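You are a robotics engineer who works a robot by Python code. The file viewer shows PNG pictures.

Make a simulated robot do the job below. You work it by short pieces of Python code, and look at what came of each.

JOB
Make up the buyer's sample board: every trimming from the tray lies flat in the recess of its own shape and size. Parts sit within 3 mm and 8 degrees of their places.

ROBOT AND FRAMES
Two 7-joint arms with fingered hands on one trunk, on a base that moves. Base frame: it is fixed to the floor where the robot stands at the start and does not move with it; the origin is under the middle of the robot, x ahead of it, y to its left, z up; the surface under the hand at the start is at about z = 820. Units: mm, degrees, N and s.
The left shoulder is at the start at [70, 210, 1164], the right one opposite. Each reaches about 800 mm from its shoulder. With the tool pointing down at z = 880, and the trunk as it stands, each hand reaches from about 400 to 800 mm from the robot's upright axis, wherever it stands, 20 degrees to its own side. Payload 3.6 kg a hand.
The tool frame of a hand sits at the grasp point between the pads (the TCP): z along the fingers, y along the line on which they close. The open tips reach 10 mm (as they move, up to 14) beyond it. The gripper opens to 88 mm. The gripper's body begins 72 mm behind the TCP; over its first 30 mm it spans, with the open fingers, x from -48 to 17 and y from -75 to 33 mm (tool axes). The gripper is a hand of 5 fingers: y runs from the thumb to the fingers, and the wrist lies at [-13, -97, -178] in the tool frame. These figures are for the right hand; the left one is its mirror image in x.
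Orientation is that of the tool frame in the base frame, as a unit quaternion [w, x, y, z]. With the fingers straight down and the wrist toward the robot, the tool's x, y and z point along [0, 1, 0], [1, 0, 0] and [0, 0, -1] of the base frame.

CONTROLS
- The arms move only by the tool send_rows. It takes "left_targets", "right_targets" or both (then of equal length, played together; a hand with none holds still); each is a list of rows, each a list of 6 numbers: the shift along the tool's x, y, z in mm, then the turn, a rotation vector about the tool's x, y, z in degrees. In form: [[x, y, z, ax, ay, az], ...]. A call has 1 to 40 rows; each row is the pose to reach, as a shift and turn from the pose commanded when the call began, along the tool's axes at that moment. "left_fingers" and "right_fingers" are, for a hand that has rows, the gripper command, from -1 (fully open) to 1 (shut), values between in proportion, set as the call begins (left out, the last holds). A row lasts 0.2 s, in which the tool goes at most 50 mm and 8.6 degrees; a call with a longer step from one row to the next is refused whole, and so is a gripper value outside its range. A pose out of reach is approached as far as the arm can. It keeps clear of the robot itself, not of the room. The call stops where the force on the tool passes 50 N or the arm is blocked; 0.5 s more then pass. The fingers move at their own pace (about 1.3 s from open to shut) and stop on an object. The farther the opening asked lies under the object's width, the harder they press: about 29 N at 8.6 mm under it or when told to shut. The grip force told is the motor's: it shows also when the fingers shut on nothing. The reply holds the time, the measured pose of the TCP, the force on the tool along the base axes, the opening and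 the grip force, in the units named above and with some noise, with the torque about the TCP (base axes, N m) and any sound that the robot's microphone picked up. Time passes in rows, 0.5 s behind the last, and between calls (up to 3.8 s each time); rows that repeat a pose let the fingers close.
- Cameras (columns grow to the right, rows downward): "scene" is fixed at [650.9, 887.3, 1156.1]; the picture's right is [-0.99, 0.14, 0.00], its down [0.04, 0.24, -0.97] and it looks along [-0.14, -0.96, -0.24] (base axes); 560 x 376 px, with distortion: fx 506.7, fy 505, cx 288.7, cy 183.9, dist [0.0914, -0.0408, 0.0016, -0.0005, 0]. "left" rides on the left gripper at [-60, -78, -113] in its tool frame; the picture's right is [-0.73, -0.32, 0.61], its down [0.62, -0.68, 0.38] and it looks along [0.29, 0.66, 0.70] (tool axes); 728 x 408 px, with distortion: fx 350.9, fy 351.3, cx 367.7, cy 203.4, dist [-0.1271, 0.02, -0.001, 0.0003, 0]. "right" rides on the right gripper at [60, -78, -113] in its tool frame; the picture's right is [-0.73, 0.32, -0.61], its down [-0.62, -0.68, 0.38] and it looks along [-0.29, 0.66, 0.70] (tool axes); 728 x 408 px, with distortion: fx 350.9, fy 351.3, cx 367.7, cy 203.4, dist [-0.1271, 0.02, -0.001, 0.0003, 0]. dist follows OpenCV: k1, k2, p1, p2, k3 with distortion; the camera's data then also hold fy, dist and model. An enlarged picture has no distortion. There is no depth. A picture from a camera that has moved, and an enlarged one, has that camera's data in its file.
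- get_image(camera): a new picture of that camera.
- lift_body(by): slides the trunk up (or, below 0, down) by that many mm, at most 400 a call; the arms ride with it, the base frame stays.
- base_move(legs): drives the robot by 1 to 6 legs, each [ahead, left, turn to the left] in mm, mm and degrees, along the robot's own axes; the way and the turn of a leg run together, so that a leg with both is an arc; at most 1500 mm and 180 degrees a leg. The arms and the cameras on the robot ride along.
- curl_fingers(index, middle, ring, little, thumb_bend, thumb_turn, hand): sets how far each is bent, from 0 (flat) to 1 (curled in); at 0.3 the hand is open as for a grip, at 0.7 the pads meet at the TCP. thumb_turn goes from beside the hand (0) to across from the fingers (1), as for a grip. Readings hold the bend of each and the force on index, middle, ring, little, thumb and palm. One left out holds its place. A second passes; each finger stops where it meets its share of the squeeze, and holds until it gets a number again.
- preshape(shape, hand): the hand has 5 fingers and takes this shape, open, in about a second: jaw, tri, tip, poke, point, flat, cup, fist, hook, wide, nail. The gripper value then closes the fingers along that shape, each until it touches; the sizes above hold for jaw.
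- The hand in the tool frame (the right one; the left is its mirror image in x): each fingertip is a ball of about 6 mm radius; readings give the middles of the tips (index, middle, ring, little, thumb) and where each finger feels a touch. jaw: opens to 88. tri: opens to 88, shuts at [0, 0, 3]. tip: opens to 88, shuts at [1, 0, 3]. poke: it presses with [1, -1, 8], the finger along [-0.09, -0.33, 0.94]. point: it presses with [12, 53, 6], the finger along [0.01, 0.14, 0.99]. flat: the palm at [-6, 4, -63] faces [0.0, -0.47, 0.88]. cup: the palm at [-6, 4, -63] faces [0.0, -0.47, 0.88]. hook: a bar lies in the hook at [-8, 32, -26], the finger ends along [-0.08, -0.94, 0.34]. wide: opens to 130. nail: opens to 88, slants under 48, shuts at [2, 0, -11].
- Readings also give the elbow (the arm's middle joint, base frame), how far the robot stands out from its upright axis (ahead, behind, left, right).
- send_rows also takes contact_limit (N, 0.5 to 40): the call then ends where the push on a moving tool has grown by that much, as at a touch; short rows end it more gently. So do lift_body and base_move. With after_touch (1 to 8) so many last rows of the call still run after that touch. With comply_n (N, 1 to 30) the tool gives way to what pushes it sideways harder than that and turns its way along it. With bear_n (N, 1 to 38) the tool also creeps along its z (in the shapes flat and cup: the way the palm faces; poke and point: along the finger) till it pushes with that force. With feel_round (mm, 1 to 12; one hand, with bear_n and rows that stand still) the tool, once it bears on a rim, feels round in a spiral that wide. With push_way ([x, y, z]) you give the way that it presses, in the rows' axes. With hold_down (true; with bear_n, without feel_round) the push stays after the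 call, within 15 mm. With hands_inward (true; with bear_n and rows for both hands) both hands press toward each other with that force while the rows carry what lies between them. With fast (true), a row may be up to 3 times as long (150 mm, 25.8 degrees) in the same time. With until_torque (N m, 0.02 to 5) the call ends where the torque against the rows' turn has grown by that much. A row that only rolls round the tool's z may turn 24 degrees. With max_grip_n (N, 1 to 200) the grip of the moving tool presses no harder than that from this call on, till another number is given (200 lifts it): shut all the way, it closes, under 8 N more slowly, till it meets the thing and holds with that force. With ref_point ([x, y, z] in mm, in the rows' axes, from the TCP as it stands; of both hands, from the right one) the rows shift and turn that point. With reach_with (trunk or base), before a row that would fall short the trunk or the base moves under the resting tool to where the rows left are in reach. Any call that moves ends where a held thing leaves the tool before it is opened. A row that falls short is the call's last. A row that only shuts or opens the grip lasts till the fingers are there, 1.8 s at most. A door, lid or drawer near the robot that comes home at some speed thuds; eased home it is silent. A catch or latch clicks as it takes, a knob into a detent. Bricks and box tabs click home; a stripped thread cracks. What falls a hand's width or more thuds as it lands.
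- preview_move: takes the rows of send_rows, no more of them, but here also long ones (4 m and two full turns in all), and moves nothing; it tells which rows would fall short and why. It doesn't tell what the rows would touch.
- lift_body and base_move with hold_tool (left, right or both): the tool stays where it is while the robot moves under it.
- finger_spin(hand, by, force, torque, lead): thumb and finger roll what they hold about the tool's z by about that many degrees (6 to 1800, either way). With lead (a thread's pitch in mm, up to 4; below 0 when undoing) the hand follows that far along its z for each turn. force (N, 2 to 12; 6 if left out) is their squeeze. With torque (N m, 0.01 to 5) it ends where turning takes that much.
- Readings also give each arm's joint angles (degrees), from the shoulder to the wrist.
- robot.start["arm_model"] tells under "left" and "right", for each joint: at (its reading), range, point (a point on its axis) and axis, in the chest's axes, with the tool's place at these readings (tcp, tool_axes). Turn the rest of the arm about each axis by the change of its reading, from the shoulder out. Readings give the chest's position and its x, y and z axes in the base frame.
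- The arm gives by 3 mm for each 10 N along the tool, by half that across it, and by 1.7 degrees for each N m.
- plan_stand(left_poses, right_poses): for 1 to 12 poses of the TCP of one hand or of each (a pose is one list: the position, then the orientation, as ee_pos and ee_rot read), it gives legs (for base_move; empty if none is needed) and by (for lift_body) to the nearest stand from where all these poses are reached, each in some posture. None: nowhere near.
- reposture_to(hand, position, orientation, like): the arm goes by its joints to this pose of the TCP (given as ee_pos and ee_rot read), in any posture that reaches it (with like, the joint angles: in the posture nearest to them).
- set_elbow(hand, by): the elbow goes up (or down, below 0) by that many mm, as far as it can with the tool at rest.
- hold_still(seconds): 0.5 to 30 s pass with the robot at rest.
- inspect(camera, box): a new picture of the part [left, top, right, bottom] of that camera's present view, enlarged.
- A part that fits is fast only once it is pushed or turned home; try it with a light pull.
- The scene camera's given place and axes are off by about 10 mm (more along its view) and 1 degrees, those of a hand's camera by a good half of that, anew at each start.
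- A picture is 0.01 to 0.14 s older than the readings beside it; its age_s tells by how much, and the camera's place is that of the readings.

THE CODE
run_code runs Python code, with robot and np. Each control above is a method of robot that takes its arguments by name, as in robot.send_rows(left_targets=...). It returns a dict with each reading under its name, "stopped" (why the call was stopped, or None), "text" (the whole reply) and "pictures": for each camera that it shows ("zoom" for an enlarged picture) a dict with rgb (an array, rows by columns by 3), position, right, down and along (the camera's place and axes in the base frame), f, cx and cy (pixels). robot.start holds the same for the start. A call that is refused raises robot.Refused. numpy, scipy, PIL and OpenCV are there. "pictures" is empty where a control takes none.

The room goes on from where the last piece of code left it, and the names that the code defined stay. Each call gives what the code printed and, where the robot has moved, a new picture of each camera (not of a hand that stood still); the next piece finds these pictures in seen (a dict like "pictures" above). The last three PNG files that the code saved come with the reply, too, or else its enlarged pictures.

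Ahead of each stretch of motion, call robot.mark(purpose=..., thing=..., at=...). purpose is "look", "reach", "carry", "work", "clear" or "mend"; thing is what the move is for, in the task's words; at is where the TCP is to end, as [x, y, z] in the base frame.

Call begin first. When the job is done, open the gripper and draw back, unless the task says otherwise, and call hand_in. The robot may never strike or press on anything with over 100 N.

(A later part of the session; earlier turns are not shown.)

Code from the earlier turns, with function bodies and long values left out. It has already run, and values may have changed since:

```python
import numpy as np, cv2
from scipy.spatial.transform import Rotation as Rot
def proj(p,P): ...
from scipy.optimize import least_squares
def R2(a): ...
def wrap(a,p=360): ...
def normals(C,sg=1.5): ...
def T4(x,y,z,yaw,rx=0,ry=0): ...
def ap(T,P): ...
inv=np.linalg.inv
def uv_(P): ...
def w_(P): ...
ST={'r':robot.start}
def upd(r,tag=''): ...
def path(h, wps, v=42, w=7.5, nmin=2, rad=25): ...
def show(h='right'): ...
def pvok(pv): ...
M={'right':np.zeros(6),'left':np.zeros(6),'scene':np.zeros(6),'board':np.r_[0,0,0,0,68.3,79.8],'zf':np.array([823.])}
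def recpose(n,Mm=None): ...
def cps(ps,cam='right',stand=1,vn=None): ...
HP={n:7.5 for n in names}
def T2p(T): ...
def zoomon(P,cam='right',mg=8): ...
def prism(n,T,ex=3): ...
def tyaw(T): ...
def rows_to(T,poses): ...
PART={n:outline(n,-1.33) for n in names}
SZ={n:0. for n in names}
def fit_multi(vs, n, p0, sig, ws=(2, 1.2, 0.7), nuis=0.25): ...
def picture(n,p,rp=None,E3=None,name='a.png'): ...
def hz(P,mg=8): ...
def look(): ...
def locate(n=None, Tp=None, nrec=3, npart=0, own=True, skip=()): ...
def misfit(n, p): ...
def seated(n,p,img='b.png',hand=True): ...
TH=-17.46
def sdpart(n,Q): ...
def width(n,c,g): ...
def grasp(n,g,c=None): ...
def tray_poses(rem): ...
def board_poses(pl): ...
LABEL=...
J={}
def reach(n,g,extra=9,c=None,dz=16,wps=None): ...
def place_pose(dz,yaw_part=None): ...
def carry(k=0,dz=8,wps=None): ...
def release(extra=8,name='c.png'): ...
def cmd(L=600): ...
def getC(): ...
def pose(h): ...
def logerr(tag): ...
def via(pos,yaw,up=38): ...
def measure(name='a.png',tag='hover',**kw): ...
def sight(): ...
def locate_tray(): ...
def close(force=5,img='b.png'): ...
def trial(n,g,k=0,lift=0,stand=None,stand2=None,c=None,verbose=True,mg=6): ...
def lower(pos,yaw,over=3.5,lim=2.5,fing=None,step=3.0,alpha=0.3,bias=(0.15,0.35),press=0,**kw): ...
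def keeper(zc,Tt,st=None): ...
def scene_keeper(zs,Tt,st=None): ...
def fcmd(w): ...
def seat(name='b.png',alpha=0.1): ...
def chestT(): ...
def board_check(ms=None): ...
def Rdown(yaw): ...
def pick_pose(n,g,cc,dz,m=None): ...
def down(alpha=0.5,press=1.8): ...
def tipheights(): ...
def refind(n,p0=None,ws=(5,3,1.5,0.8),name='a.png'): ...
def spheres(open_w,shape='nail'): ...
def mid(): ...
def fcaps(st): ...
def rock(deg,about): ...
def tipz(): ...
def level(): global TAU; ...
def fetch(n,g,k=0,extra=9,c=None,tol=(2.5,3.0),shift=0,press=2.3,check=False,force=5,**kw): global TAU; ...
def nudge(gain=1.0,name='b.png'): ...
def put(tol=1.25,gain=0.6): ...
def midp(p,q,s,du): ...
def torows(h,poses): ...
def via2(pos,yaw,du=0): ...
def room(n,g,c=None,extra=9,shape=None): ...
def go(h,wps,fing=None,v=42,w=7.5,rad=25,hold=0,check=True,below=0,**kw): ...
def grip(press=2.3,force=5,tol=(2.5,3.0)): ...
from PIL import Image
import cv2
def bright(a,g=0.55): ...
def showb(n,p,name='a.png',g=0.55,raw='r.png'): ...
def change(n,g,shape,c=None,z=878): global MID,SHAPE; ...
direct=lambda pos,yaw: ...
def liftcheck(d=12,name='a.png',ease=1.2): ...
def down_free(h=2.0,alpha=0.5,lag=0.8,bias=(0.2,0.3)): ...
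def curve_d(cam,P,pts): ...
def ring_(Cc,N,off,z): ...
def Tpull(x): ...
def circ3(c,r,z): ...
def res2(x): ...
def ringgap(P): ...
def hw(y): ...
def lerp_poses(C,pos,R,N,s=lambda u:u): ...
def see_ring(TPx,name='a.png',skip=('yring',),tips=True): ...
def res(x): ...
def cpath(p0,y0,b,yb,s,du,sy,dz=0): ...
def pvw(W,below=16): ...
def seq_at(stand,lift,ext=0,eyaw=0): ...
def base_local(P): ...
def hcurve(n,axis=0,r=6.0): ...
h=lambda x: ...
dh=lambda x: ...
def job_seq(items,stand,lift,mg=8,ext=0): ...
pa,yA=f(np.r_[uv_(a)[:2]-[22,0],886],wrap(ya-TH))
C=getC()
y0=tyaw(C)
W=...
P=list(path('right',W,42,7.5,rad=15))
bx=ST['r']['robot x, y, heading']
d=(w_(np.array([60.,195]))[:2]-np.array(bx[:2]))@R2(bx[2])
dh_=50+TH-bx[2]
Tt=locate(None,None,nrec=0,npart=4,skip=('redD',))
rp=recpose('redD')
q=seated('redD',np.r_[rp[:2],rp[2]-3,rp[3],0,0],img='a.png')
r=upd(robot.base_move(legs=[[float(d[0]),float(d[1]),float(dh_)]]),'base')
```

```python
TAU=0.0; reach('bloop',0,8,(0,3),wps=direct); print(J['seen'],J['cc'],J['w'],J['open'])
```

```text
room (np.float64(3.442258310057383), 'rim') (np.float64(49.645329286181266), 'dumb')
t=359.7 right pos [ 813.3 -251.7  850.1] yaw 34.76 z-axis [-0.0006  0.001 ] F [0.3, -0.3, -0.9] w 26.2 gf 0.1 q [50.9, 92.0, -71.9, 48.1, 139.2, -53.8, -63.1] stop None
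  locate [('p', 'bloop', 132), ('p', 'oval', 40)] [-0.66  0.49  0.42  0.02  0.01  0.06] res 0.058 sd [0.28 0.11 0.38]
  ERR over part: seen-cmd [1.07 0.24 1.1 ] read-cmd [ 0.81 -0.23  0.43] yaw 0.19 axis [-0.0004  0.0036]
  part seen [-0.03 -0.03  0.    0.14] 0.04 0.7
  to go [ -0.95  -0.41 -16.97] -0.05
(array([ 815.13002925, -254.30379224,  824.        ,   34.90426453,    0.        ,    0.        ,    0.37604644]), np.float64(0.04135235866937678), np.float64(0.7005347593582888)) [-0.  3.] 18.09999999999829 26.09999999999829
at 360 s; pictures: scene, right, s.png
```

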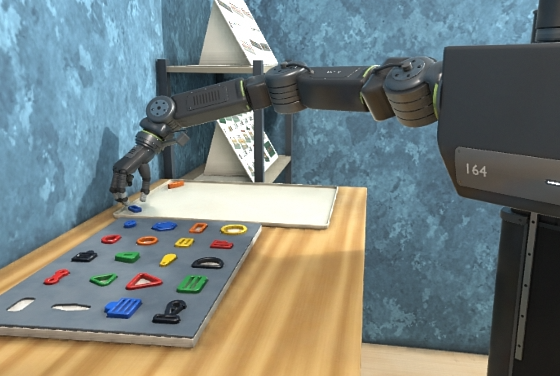

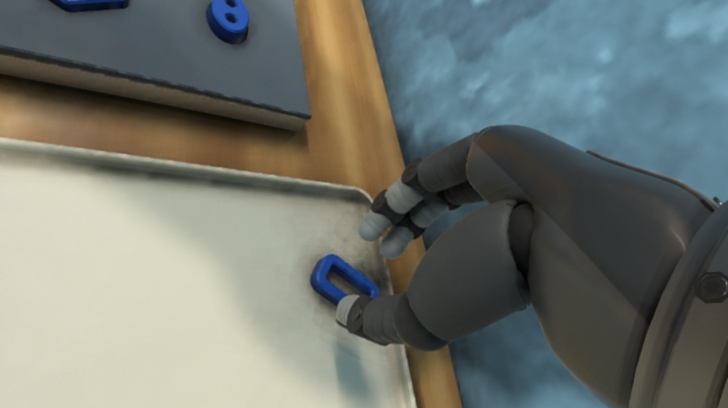

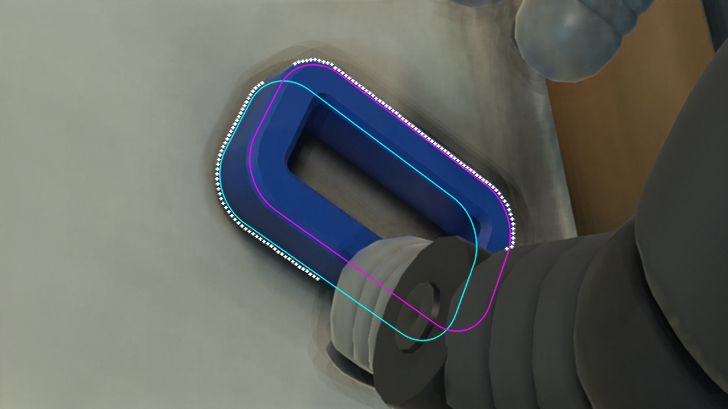

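```python
print(grip()); show(); print(ST['r']['right_touch'])
```

```text
lower t=362.5 stop=None/12 asked [ -0.81  -0.79 -15.87] F [-0.1, 0.8, 1.8] ff [0.1, 0.0, 0.0, 0.0, 1.6, 0.0] w 27.3 tips [[6.7, 19.5, 2.6], [0.8, -20.7, 1.8]]
  locate [('p', 'bloop', 135)] [ 0.45 -1.04 -1.07  0.    0.01 -0.01] res 0.033 sd [0.39 0.1  0.45]
  ERR down: seen-cmd [ 1.1  -0.2   1.06] read-cmd [ 0.55 -0.71  1.1 ] yaw 0.25 axis [-0.0016  0.0016]
  grasp point in tool [1.   0.19 9.97] tips mid [ 0.4 -0.8  2.4] tip heights [7.4 8.2]
  rock t=363.3 F [0.8, -0.5, 1.9] ff [1.4, 1.1, 0.0, 0.0, 0.1, 0.0] [[9.9, 20.3, 9.8], [-10.7, 18.1, 9.3], None, None, None]
  locate [('p', 'bloop', 129)] [-0.54 -0.69 -0.74 -0.    0.    0.  ] res 0.042 sd [0.37 0.1  0.43]
  close t=365.0 w 14.8 gf 5.0 ff [3.5, 4.5, 0.0, 0.0, 5.2, 0.0] tips [[7.1, 13.3, 3.3], [0.0, -13.7, 3.0]] touch [[6.3, 10.5, 6.1], [-9.1, 9.4, 5.5], None, None, [-0.1, -10.8, 2.5]]
  held bloop moved [-1.33 -0.48  0.72 -2.54  0.13  0.37] tilt [0.1 0.4] [(0.03, 0.29), (0.05, 0.51)] sd [0.16 0.1  0.19 0.59] in tool [-2.16 -0.63  8.98]
True
t=365.0 right pos [ 812.8 -252.7  832.1] yaw 34.73 z-axis [-0.0141 -0.0108] F [0.3, 0.3, 3.6] w 14.8 gf 5.0 q [49.5, 90.5, -73.1, 46.4, 141.0, -52.9, -64.9] stop None
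[[6.3, 10.5, 6.1], [-9.1, 9.4, 5.5], None, None, [-0.1, -10.8, 2.5]]
at 365 s; pictures: scene, right, b.png
```

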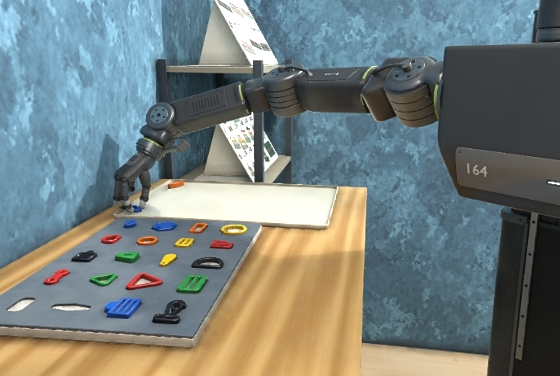

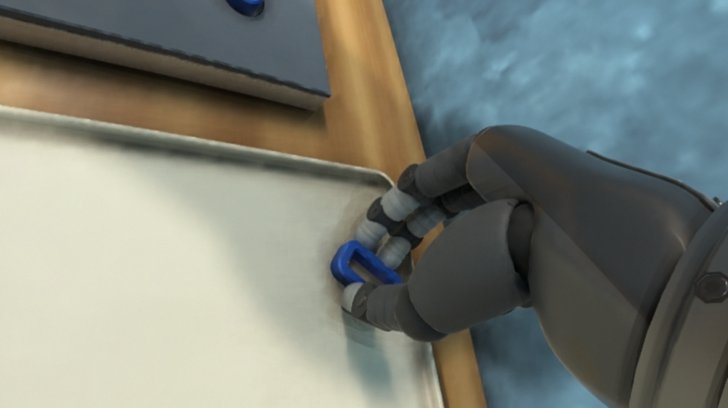

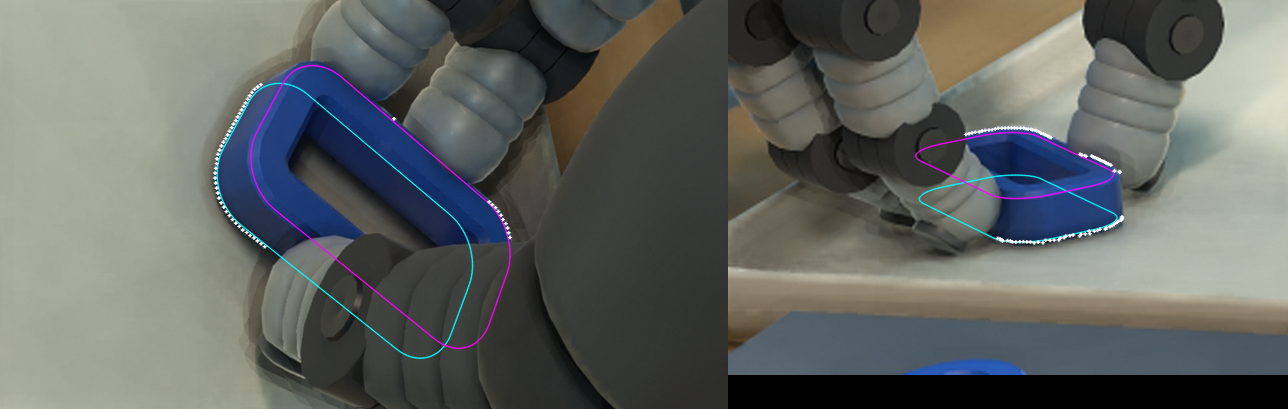

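```python
p=liftcheck(); ff=ST['r']['right_finger forces']
if np.hypot(*p[4:6])<4 and not ST['r']['stopped'] and ff[4]>4.2:
    carry(0,wps=lambda p,y:via2(p,y,-10)); print('  tips',tipheights(),ST['r'].get('right_touch'),ST['r']['right_finger forces'])
```

```text
lift t=366.5 stop None w 14.3 ff [2.1, 2.8, 0.0, 0.0, 4.9, 0.0] tips [[7.1, 13.3, 3.3], [0.0, -13.7, 3.0]] touch [[7.1, 9.3, 2.7], [-8.4, 9.8, 3.7], None, None, [-0.5, -9.7, 3.2]]
  held moved [-0.37  0.12 -0.14 -0.7   1.49  0.14] tilt [1.6 0.6] [(0.03, 0.3), (0.05, 0.48)] sd [0.36 0.1  0.44 0.61 0.23 0.64]
t=369.3 right pos [883.4 117.5 886.3] yaw -5.33 z-axis [-0.0227  0.0031] F [1.0, -0.7, -0.4] w 2.4 gf 0.0 q [67.8, 56.3, -60.1, 76.0, 46.5, -76.3, 55.2] stop stopped in row 13 (right hand): the held thing left the tool; the commanded pose is now the measured one
  !! stopped in row 13 (right hand): the held thing left the tool; the commanded pose is now the measured one
Traceback (most recent call last):
  File "code161", line 3, in <module>
    carry(0,wps=lambda p,y:via2(p,y,-10)); print('  tips',tipheights(),ST['r'].get('right_touch'),ST['r']['right_finger forces'])
    ~~~~~^^^^^^^^^^^^^^^^^^^^^^^^^^^^^^^^
  File "code101", line 12, in go
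    if r['stopped']: raise RuntimeError(r['stopped'])
                     ^^^^^^^^^^^^^^^^^^^^^^^^^^^^^^^^
RuntimeError: stopped in row 13 (right hand): the held thing left the tool; the commanded pose is now the measured one
at 369 s; pictures: scene, right, a.png
```

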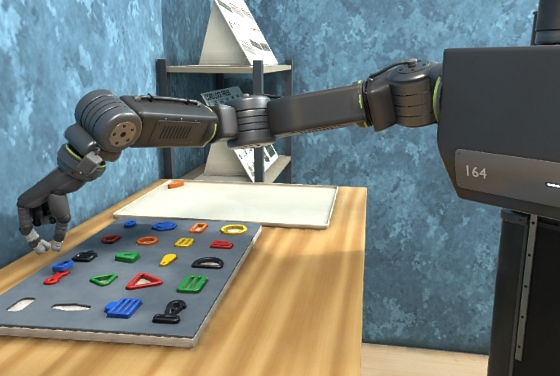

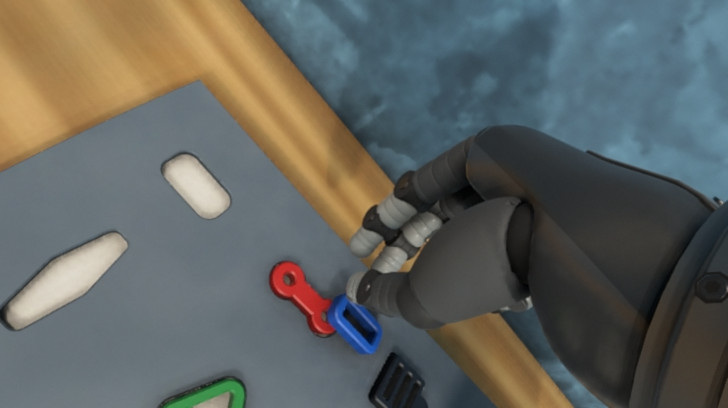

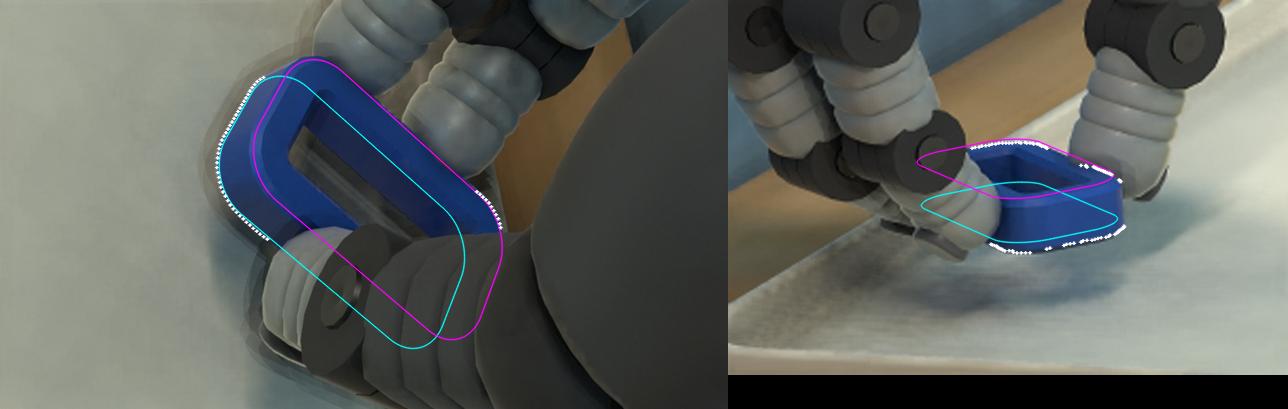

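```python
Tt=look(); Tt=locate(None,None,nrec=2,npart=2,skip=('dumb','bloop'))
rp=recpose('dumb'); cen=np.r_[rp[:2]+R2(rp[3])@[3,-22],rp[2]]
B=np.array([cen+np.r_[R2(rp[3])@[sx*22,sy*42],z] for sx in (-1,1) for sy in (-1,1) for z in (0,12)])
zc=hz(B); zs=cps([zoomon(B,'scene',6)],'scene'); hc,sc_=zc[0],zs[0]; ST['zc']=zc; ST['zs']=zs
Image.fromarray(cv2.resize(hc['rgb'],None,fx=2,fy=2,interpolation=cv2.INTER_CUBIC)).save('a.png')
Image.fromarray(cv2.resize(sc_['rgb'],None,fx=2,fy=2,interpolation=cv2.INTER_CUBIC)).save('b.png')
```

```text
locate [('r', 'toggle', 221)] [-0.44  0.22  0.49  0.02  0.02 -0.06] res 0.024 sd [0.2  0.13 0.42]
at 369 s; pictures: a.png, b.png
```

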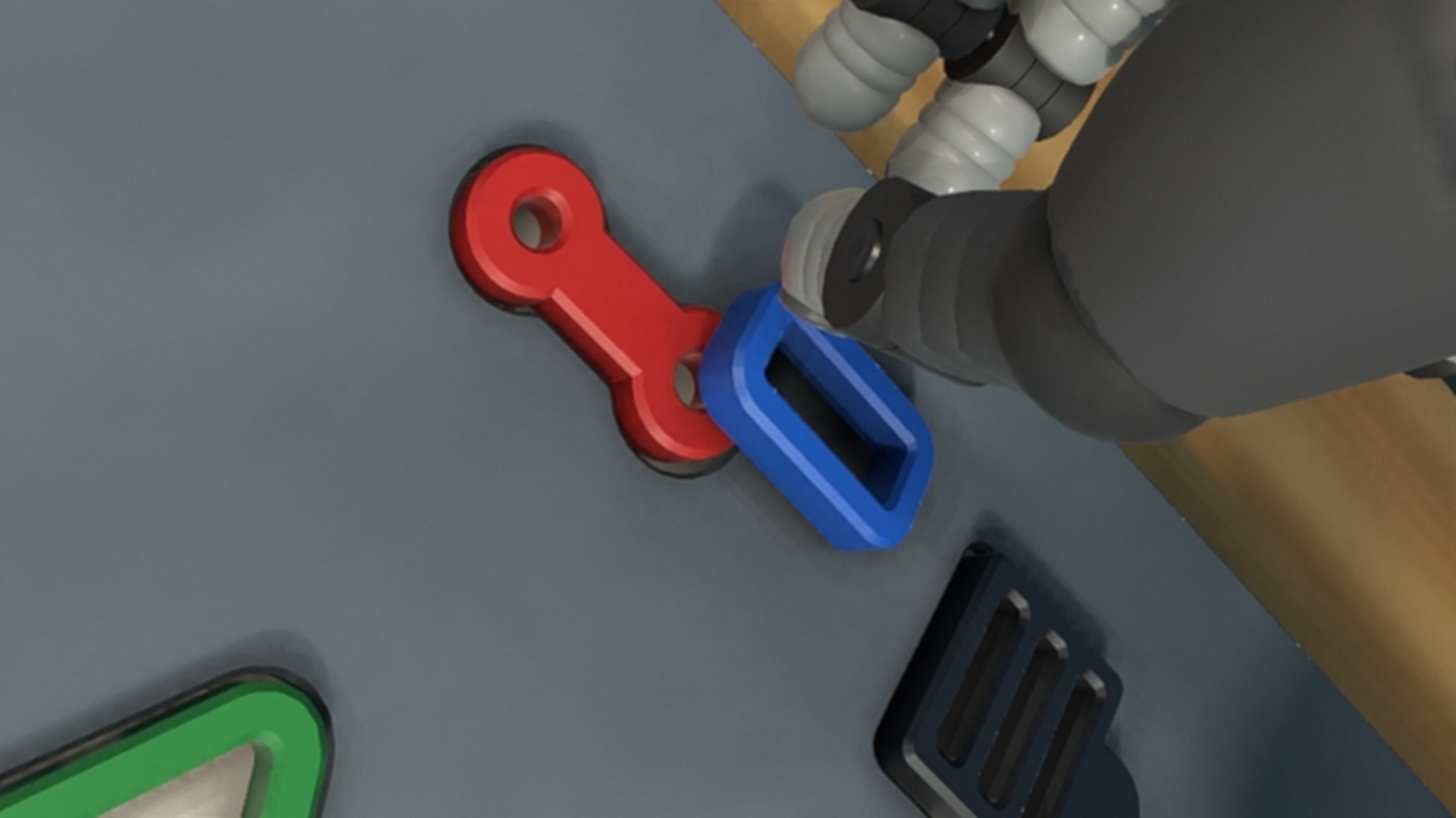

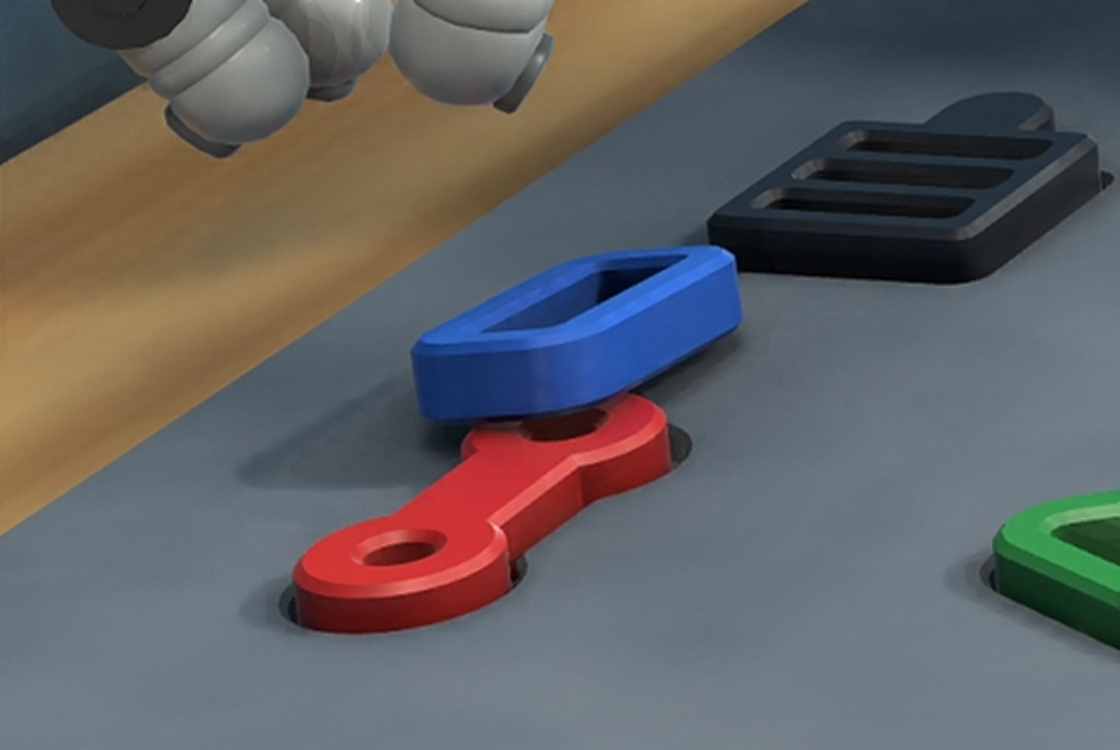

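```python
Cb=PART['bloop']; Nb=normals(Cb)
obs=[(hc,-0.4,6.8,[(742,362),(750,410),(800,467),(858,528),(775,303)]),
     (hc,-0.6,7.0,[(852,340),(900,393),(932,445),(925,500)]),
     (hc,0,0.8,[(701,365),(705,402),(740,450),(800,513),(835,547),(735,300)]),
     (sc_,-0.7,7.2,[(430,332),(500,293),(570,260),(650,250),(715,246)]),
     (sc_,-0.4,6.8,[(422,348),(500,349),(560,343),(650,302),(725,264)]),
     (sc_,-0.6,0,[(438,421),(520,418),(590,404),(660,372),(733,333)])]
def res(x):
    T=Tpull(x); return np.r_[np.concatenate([curve_d(c,ap(T,ring_(Cb,Nb,o,z))+(x[6:9] if c is sc_ else 0),p) for c,o,z,p in obs]),x[6:9]/0.15]
c0=rp[:2]+R2(rp[3])@[4,-26]
s=least_squares(res,np.r_[c0,841,-12,10,0,0,0,0],loss='soft_l1',f_scale=1.5); print(s.x.round(2),res(s.x).round(1)); xb=s.x; TB=Tpull(xb)
bz=ap(TB,ring_(Cb,Nb,-0.8,0))[:,2]-838.3; print('bottom above board',bz.min().round(2),bz.max().round(2),'table',uv_(xb[:2]))
def draw2(TBx,name='a.png',extra=()):
    ims=[]
    for c in (ST['zc'][0],ST['zs'][0]):
        im=c['rgb'].copy()
        for P,col in ((ap(TBx,ring_(Cb,Nb,0,0.8)),(0,255,255)),(ap(TBx,ring_(Cb,Nb,-0.4,6.8)),(255,0,255)))+tuple(extra):
            uv=np.asarray(proj(c,P))[:,:2]; cv2.polylines(im,[(uv*16).astype(np.int32)],True,col,1,cv2.LINE_AA,4)
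        ims.append(np.pad(im,((0,409-im.shape[0]),(0,0),(0,0))))
    Image.fromarray(np.hstack(ims)).save(name)
draw2(TB)
qd=seated('dumb',np.r_[rp[:2],rp[2]-3,rp[3],0,0],img='b.png')
print('dumb outline in loop frame', ap(inv(TB),ap(T4(*qd[:6]),np.array([[0,-12,7.2],[0,0,7.2],[0,12,7.2]]))).round(1), np.ptp(PART['dumb'],axis=0))
print(np.ptp(PART['klock'],axis=0), ap(inv(TB),recpose('klock')[:3]).round(1), uv_(M['board'][:2]))
```

```text
[874.45  93.6  841.43 -15.8    6.01   3.96   0.09   0.05  -0.05] [ 1.9 -0.4 -0.8  0.5  2.  -1.6 -2.6 -0.8 -2.1 -1.8 -1.2 -2.3 -1.2  0.  -3.4  0.  -1.1  0.   1.  -0.9 -0.9  0.2  0.5  0.8 -0.3 -1.8  0.1  1.4 -0.9 -1.6  0.6  0.3 -0.3]
bottom above board 1.12 5.15 table [806.07527122 351.65516045]
  SEATED? dumb part-rec [ 0.33  0.71 -3.11] 0.76 tilt [-0.9 -0.8] [(0.03, 0.35), (0.03, 0.35)] sd [0.19 0.17 0.24 0.38 0.64 2.02]
dumb outline in loop frame [[-6.1 17.2 -1.1]
 [-5.9 29.1 -2.5]
 [-5.7 41.  -3.9]] [16.85582462 44.7518782 ]
[28.01372165 36.82902457] [ -7.9 -51.5   1.7] [697.59496788 299.96513771]
at 369 s; pictures: a.png, b.png
```

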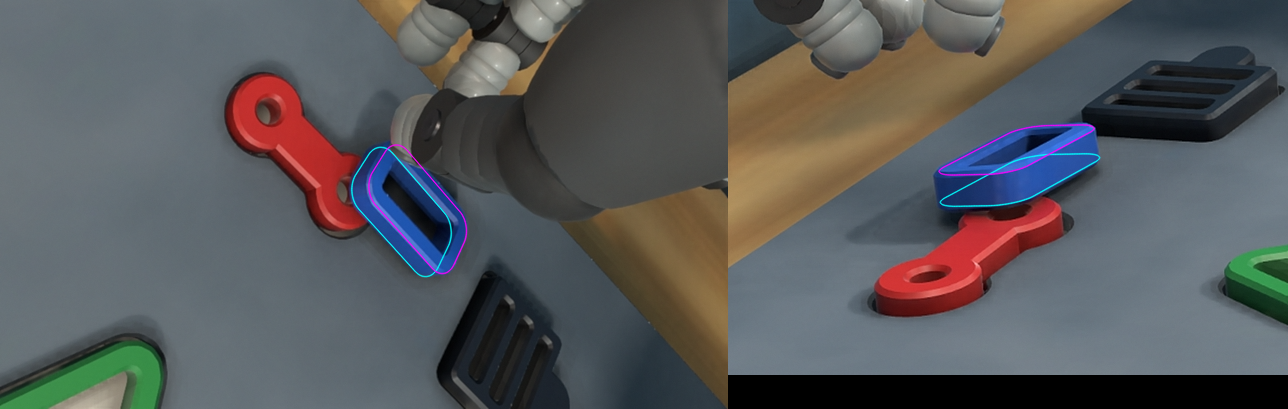

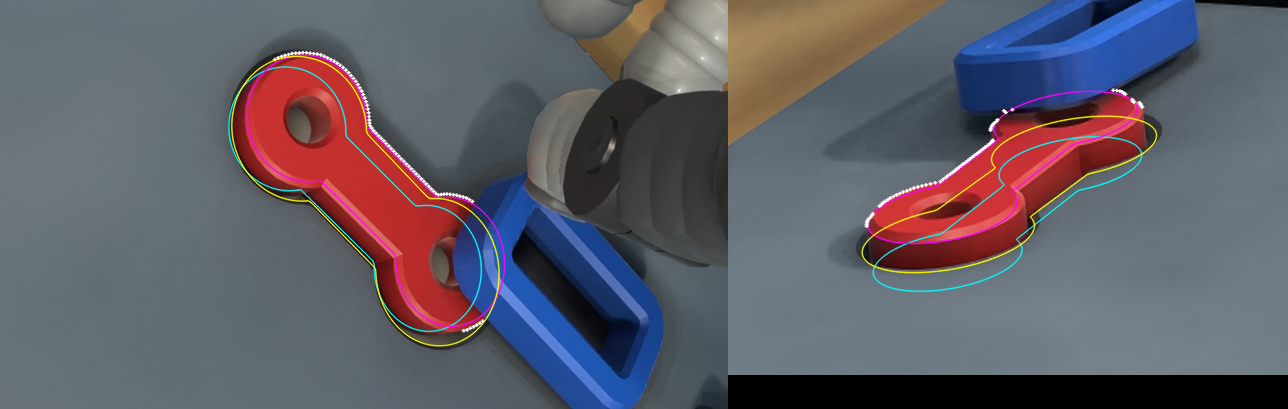

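```python
def resc(x): return np.r_[res(x),(ap(Tpull(x),ring_(Cb,Nb,-0.8,0))[:,2].min()-838.4)/0.05]
s=least_squares(resc,xb,loss='soft_l1',f_scale=2.5); xb=s.x; TB=Tpull(xb); print(xb.round(2),np.abs(res(xb)).max())
TAU=0.4; gpt=ap(TB,np.array([0,1.0,3.6])); yg=xb[3]
robot.mark(purpose='mend',thing=LABEL['bloop']+' that fell on the board',at=[float(gpt[0]),float(gpt[1]),848.0])
pos=np.r_[gpt[:2],838.3+9.9]
go('right',[(pos+[0,0,17],yg)],fing=fcmd(27),hold=1,below=22)
def see_b(name='a.png',TBx=None):
    Tt=look(); Tt=locate(None,None,nrec=2,npart=2,skip=('dumb',)); logerr('here')
    TBx=TB if TBx is None else TBx(Tt); B=prism('bloop',TBx,12); ST['zc']=hz(B); ST['zs']=cps([zoomon(B,'scene',6)],'scene'); draw2(TBx,name)
    print('tips in loop frame',ap(inv(TB)@Tt,np.array(ST['r']['right_fingertips'])[[0,1,4]]).round(1).tolist(),'TCP-target',(Tt[:3,3]-pos).round(2),'yaw',round(wrap(tyaw(Tt)-yg),2))
    return Tt
Tt=see_b()
```

```text
[874.7   93.   840.55 -15.18   6.35   4.13   0.12  -0.07   0.43] 4.227923756565904
t=370.2 right pos [874.9  93.8 865.2] yaw -15.19 z-axis [-0.0063  0.0024] F [0.6, -0.1, 0.5] w 24.9 gf 0.1 q [65.7, 59.0, -63.3, 79.3, 43.3, -77.5, 67.4] stop None
  locate [('r', 'bloop', 190)] [-0.44 -0.37  0.81 -0.   -0.01  0.02] res 0.022 sd [0.24 0.09 0.36]
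  ERR here: seen-cmd [0.31 2.09 1.66] read-cmd [-0.07  1.51  1.38] yaw 0.31 axis [-0.0039  0.0036]
tips in loop frame [[17.1, 12.7, 23.0], [16.3, -1.2, 24.8], [-21.4, 5.3, 21.7]] TCP-target [ 0.07  2.36 18.68] yaw 0.3
at 370 s; pictures: scene, right, a.png
```

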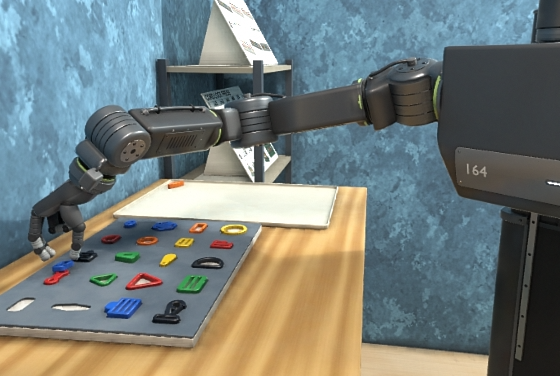

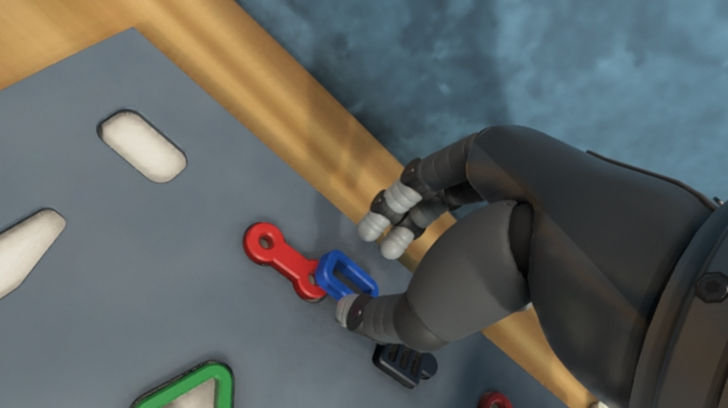

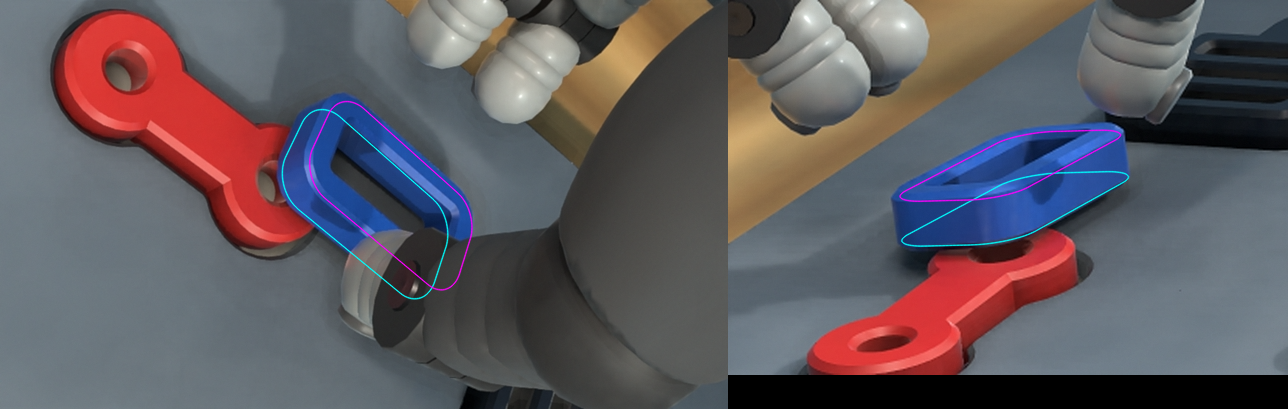

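```python
lower(pos,yg,over=4.5,lim=2.2,alpha=0.6,bias=(0.1,0.3))
Tt=see_b('a.png'); e=Tt[:3,3]-pos
if abs(e[0])<2.5 and -2.5<e[1]<2.0 and abs(e[2])<1.8:
    r=upd(robot.send_rows(right_targets=[[0,0,0,0,0,0]]*3,right_fingers=1.0,max_grip_n=5),'close')
    print(r['time_s'],r['right_grip_width'],r['right_contact_force'],r['right_finger forces'],np.array(r['right_fingertips'])[[0,1,4]].tolist(),r.get('right_touch'))
    Tt=see_b('b.png')
```

```text
lower t=372.8 stop=stopped in row 10 /10 asked [ -0.04  -1.83 -17.02] F [-0.3, 0.1, 0.6] ff [0.1, 0.0, 0.0, 0.0, 0.0, 0.1] w 25.5 tips [[7.1, 19.1, 3.3], [0.1, -19.5, 2.8]]
  locate [('r', 'bloop', 191)] [-0.77  0.3  -0.4  -0.03  0.    0.03] res 0.016 sd [0.24 0.08 0.34]
  ERR here: seen-cmd [0.09 0.78 2.03] read-cmd [0.87 0.17 1.51] yaw 0.00 axis [-0.0052  0.0003]
tips in loop frame [[19.1, 7.4, 5.8], [18.2, -6.5, 7.7], [-19.5, 0.4, 4.5]] TCP-target [-0.1  -0.9   0.92] yaw -0.28
374.4 15.6 [-0.1, -0.1, 0.1] [2.4, 2.6, 0.0, 0.0, 4.9, 0.0] [[8.5, 13.6, 2.8], [-6.8, 14.5, 3.1], [0.1, -14.8, 1.5]] [[6.9, 10.4, 2.7], [-7.6, 10.2, 2.8], None, None, [-0.6, -8.5, 3.1]]
  locate [('r', 'bloop', 191)] [-0.83  0.16 -0.33 -0.02  0.    0.03] res 0.015 sd [0.24 0.09 0.33]
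  ERR here: seen-cmd [-0.23  0.31  2.25] read-cmd [ 0.7  -0.18  1.66] yaw 0.02 axis [-0.005   0.0005]
tips in loop frame [[13.5, 8.6, 5.9], [14.3, -6.6, 7.4], [-15.0, 0.3, 6.3]] TCP-target [-0.23 -1.12  1.1 ] yaw -0.28
at 374 s; pictures: scene, right, a.png, b.png
```

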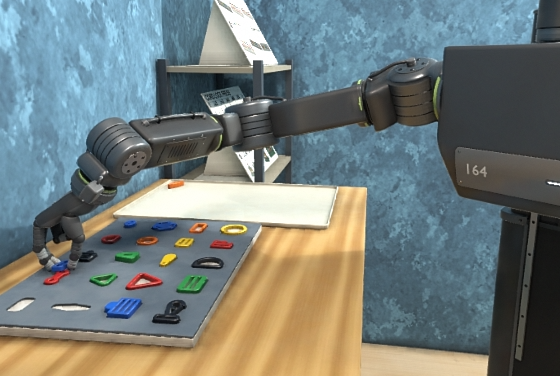

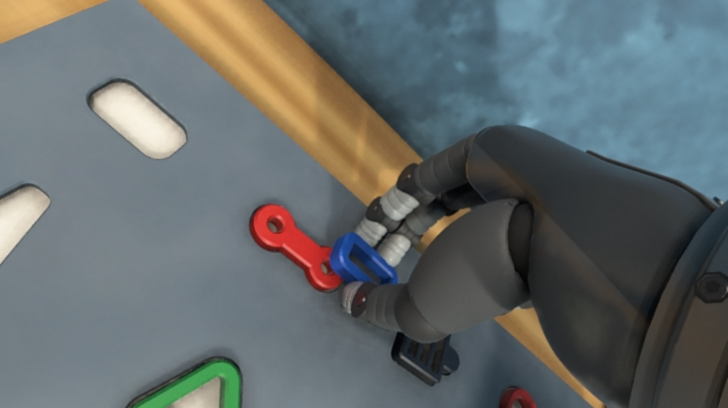

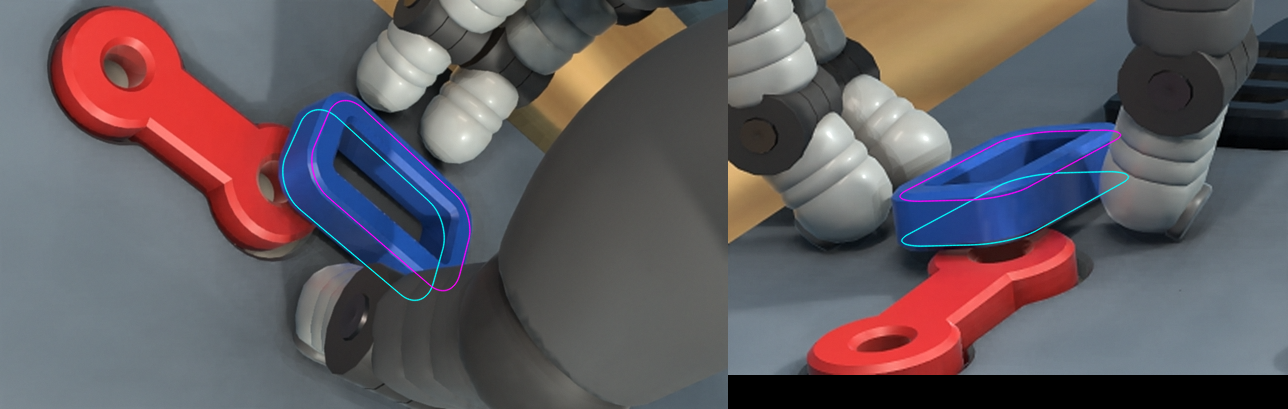

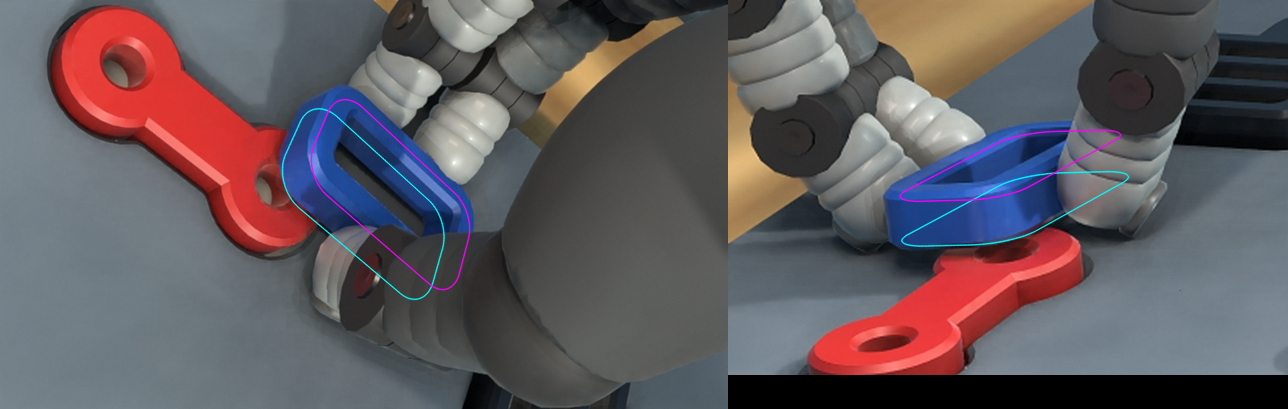

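```python
zc,zs=ST['zc'],ST['zs']; p0=T2p(TB); p0[:3]+=[0.5,1,0.7]
p,st,Es,sd=fit_multi([(zc,keeper(zc[0],Tt),1),(zs,scene_keeper(zs[0],Tt),1)],'bloop',np.r_[p0,SZ['bloop'],HP['bloop']],(2,2,1.5,4,4,4,.05,.05),ws=(2,1.5,1,0.7),nuis=0.3)
print(p.round(2),st,sd.round(2)); ST['Es']=Es; picture('bloop',p,name='a.png'); Tp=T4(*p[:6])
J.update(n='bloop',g=0.0,w=18.1,cc=np.array([0,1.]),open=26); J['Tin']=inv(Tt)@Tp
print(ap(inv(J['Tin']),np.array(ST['r']['right_fingertips'])[[0,1,4]]).round(1), 'bottom above board',(ap(Tp,ring_(Cb,Nb,-0.8,0))[:,2]-838.3).min(),(ap(Tp,ring_(Cb,Nb,-0.8,0))[:,2]-838.3).max(), J['Tin'].round(2))
```

```text
[875.38  93.78 841.97 -15.34   6.05   5.44   0.32   7.21] [(0.04, 0.35), (0.05, 0.59)] [0.23 0.23 0.34 0.81 0.25 0.47 0.05 0.05]
[[ 13.    7.5   4.9]
 [ 13.9  -7.8   6.4]
 [-15.4  -0.8   4.6]] bottom above board 1.4827409293081928 5.8579836257137 [[ 0.01  0.99 -0.11  1.48]
 [ 1.    0.    0.09  0.15]
 [ 0.09 -0.11 -0.99  7.33]
 [ 0.    0.    0.    1.  ]]
at 374 s; pictures: a.png
```

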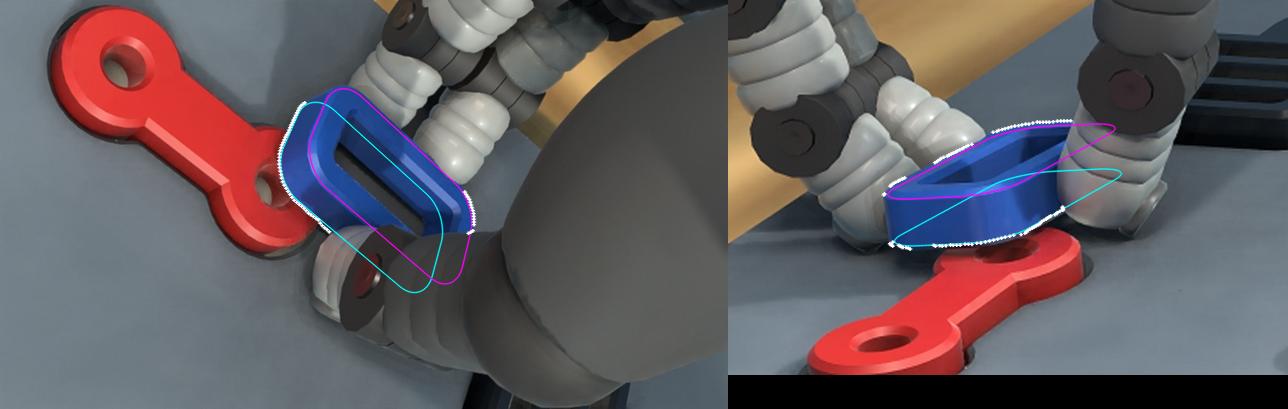

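```python
r=upd(robot.send_rows(right_targets=[[0,0,0,0,0,0]]*5,bear_n=6),'press')
print(r['time_s'],r['stopped'],r['right_grip_width'],r['right_contact_force'],r['right_finger forces'],np.array(r['right_fingertips'])[[0,1,4]].tolist(),r.get('right_touch'))
def fit_b(name='a.png',sig=(2,2,1.5,4,4,4,.05,.05)):
    Tt=look(); Tt=locate(None,None,nrec=2,npart=2,skip=('dumb',)); logerr('here'); Tp=Tt@J['Tin']
    B=prism('bloop',Tp,10); zc=hz(B); zs=cps([zoomon(B,'scene',6)],'scene'); ST['zc']=zc; ST['zs']=zs
    p,st,Es,sd=fit_multi([(zc,keeper(zc[0],Tt),1),(zs,scene_keeper(zs[0],Tt),1)],'bloop',np.r_[T2p(Tp),SZ['bloop'],HP['bloop']],sig,ws=(2.5,1.5,1,0.7),nuis=0.3)
    print(p.round(2),st); ST['Es']=Es; picture('bloop',p,name=name); Tp=T4(*p[:6]); J['Tin']=inv(Tt)@Tp; bz=ap(Tp,ring_(Cb,Nb,-0.8,0))[:,2]-838.3
    print('tips',ap(inv(J['Tin']),np.array(ST['r']['right_fingertips'])[[0,1,4]]).round(1).tolist(),'bottom above board',bz.min().round(2),bz.max().round(2),'TCP z',(Tt[2,3]-838.3).round(2),'in tool',J['Tin'][:3,3].round(2)); return p
p=fit_b()
```

```text
375.8 None 15.6 [0.2, -0.1, 5.7] [4.3, 2.6, 0.0, 0.0, 8.5, 0.1] [[6.9, 13.8, 2.6], [-6.8, 14.5, 3.1], [0.1, -14.8, 1.5]] [[6.6, 12.4, 6.0], [-7.4, 9.7, 3.0], None, None, [1.2, -11.9, 5.5]]
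  locate [('r', 'bloop', 191)] [-0.84  0.15 -0.36 -0.02  0.    0.03] res 0.016 sd [0.24 0.09 0.33]
  ERR here: seen-cmd [-0.27  0.55  4.01] read-cmd [0.72 0.05 3.41] yaw 0.02 axis [-0.0036  0.0025]
[875.21  94.16 841.77 -15.28   6.93   5.34   0.32   7.2 ] [(0.04, 0.36), (0.06, 0.58)]
tips [[13.2, 6.1, 5.0], [13.8, -7.6, 6.2], [-15.4, -0.6, 4.4]] bottom above board 1.06 5.87 TCP z 10.59 in tool [1.33 0.17 7.13]
at 376 s; pictures: scene, a.png
```

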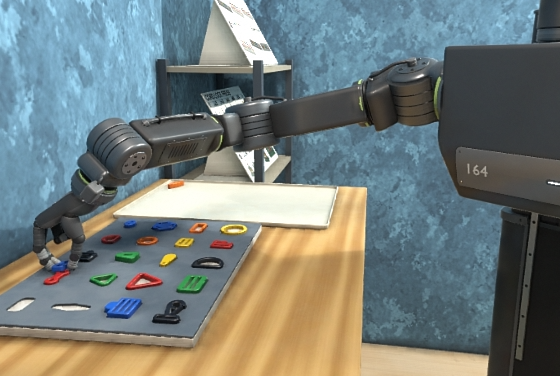

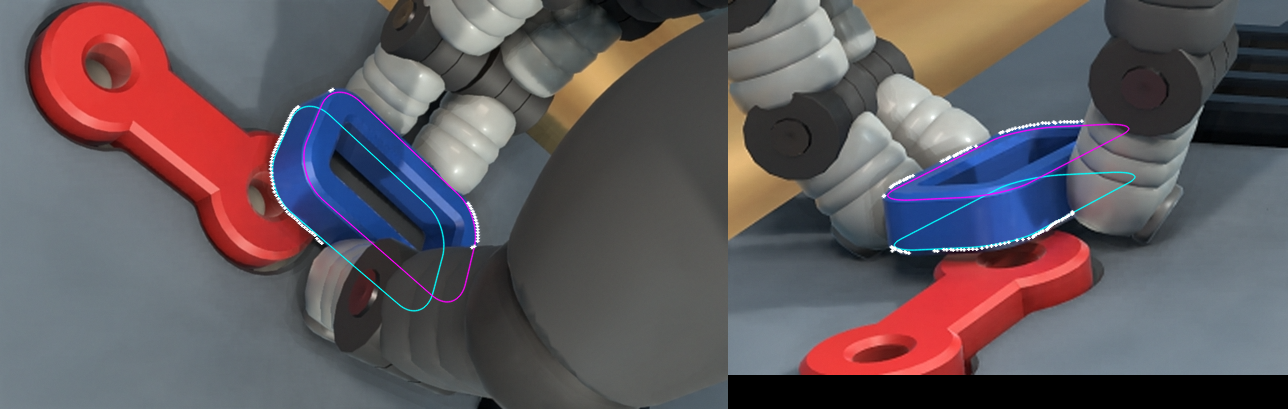

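```python
rp=recpose('bloop'); Tgoal=T4(rp[0],rp[1],rp[2],rp[3])@inv(J['Tin']); C=getC(); Tt=ST['T']
print(np.degrees(Rot.from_matrix(C[:3,:3].T@Tgoal[:3,:3]).as_rotvec()).round(1))
p0=C[:3,3]; p1=Tgoal[:3,3]+[0,0,7]; rv=Rot.from_matrix(C[:3,:3].T@Tgoal[:3,:3]).as_rotvec(); zt_=Tt[2,3]+12
poses=[(np.r_[p0[:2],p0[2]+4],C[:3,:3]),(np.r_[p0[:2],zt_-3],C[:3,:3])]
for u,z in ((0.08,zt_),(0.3,zt_),(0.55,zt_),(0.8,(zt_+p1[2])/2),(0.95,p1[2]),(1,p1[2]),(1,p1[2])):
    poses.append((np.r_[p0[:2]+u*(p1[:2]-p0[:2]),z],C[:3,:3]@Rot.from_rotvec(rv*u).as_matrix()))
pv=robot.preview_move(right_targets=rows_to(C,poses+[(p1-[0,0,12],Tgoal[:3,:3])])); print(pv['text'][:200])
if pvok(pv):
    robot.mark(purpose='carry',thing=LABEL['bloop'],at=[float(x) for x in Tgoal[:3,3].round(0)])
    r=upd(robot.send_rows(right_targets=rows_to(C,poses)),'carry'); show(); print(r['right_finger forces'],r.get('right_touch'))
    J['yaw']=rp[3]
    if not r['stopped']: p=measure(); print(tipheights())
```

```text
[-5.4 -6.9  2.2]
every row is in reach
right fingertips at the last pose, as now bent (base frame): [[915.0, 200.0, 838.0], [911.0, 187.0, 840.0], [887.0, 187.0, 896.0], [882.0, 179.0, 901.0], [886.0, 202.0, 837.0]]
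t=378.2 right pos [899.6 198.2 852.3] yaw -17.33 z-axis [ 0.049  -0.1402] F [0.8, 0.1, -0.3] w 15.6 gf 5.0 q [79.1, 36.7, -83.7, 56.8, 40.2, -78.1, 74.3] stop None
[2.4, 2.4, 0.0, 0.2, 4.7, 0.0] [[7.8, 8.6, 2.8], [-6.8, 8.4, 3.4], None, None, [0.4, -8.8, 2.6]]
  locate [('r', 'bloop', 61)] [-1.16 -0.54  0.04  0.   -0.    0.  ] res 0.027 sd [0.39 0.51 0.72]
  ERR hover: seen-cmd [0.64 1.01 0.34] read-cmd [0.02 0.08 0.15] yaw -0.01 axis [ 0.0491 -0.1431]
  held bloop moved [-0.12  0.25  0.05 -0.3  -0.82 -0.45] tilt [-1.  -0.5] [(0.03, 0.37), (0.02, 0.6)] sd [0.23 0.31 0.33 0.67] in tool [ 1.53 -0.02  7.04]
  part-rec [0.55 1.07 7.24] -0.31 worst 1.2
[[13.4, 5.9, 5.0], [-15.2, -0.9, 4.4]]
at 378 s; pictures: scene, right, a.png
```

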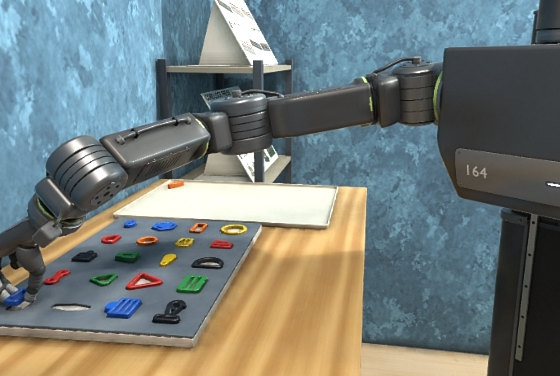

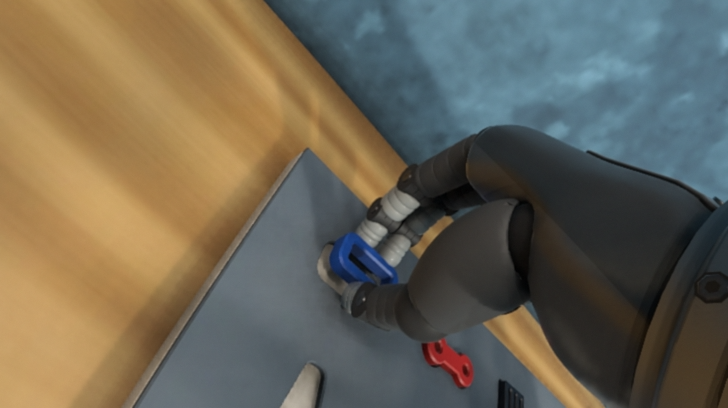

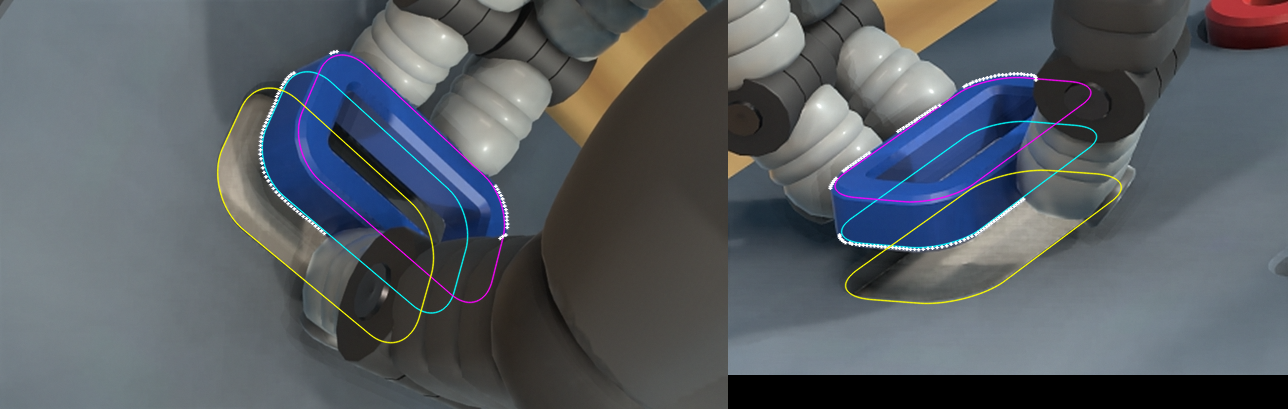

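```python
C=getC(); d=-(p[:2]-rp[:2])*0.55
poses=[(C[:3,3]+np.r_[d*min(1,(k+1)/2),-z],C[:3,:3]) for k,z in enumerate((2,4,5.5,7,8.5,10,11.5))]
r=upd(robot.send_rows(right_targets=rows_to(C,poses),contact_limit=2.2),'lower'); print(r['stopped'],r['right_contact_force'],r['right_finger forces'])
p=measure('b.png','seat'); print(misfit('bloop',p))
if misfit('bloop',p)<1.2 and p[2]-rp[2]<2.5: release()
```

```text
stopped in row 3 (right hand): the force on the tool changed by as much as was asked; the commanded pose now lies on the row's line, as far along as the tool got [-0.3, -0.4, 0.5] [2.4, 2.3, 0.0, 0.0, 4.8, 0.1]
  locate [('r', 'bloop', 60)] [-0.52 -0.16  0.03  0.   -0.    0.  ] res 0.03 sd [0.39 0.52 0.73]
  ERR seat: seen-cmd [1.11 0.56 0.18] read-cmd [ 1.67  0.   -0.68] yaw 0.08 axis [ 0.0469 -0.1413]
  held bloop moved [ 0.06 -0.02  0.08  0.13 -0.12  0.09] tilt [-1.  -0.3] [(0.03, 0.37), (0.02, 0.6)] sd [0.23 0.31 0.33 0.66] in tool [1.52 0.05 6.96]
  part-rec [0.62 0.28 5.2 ] -0.11 worst 0.69
0.6891641710355154
at 379 s; pictures: scene, b.png
```

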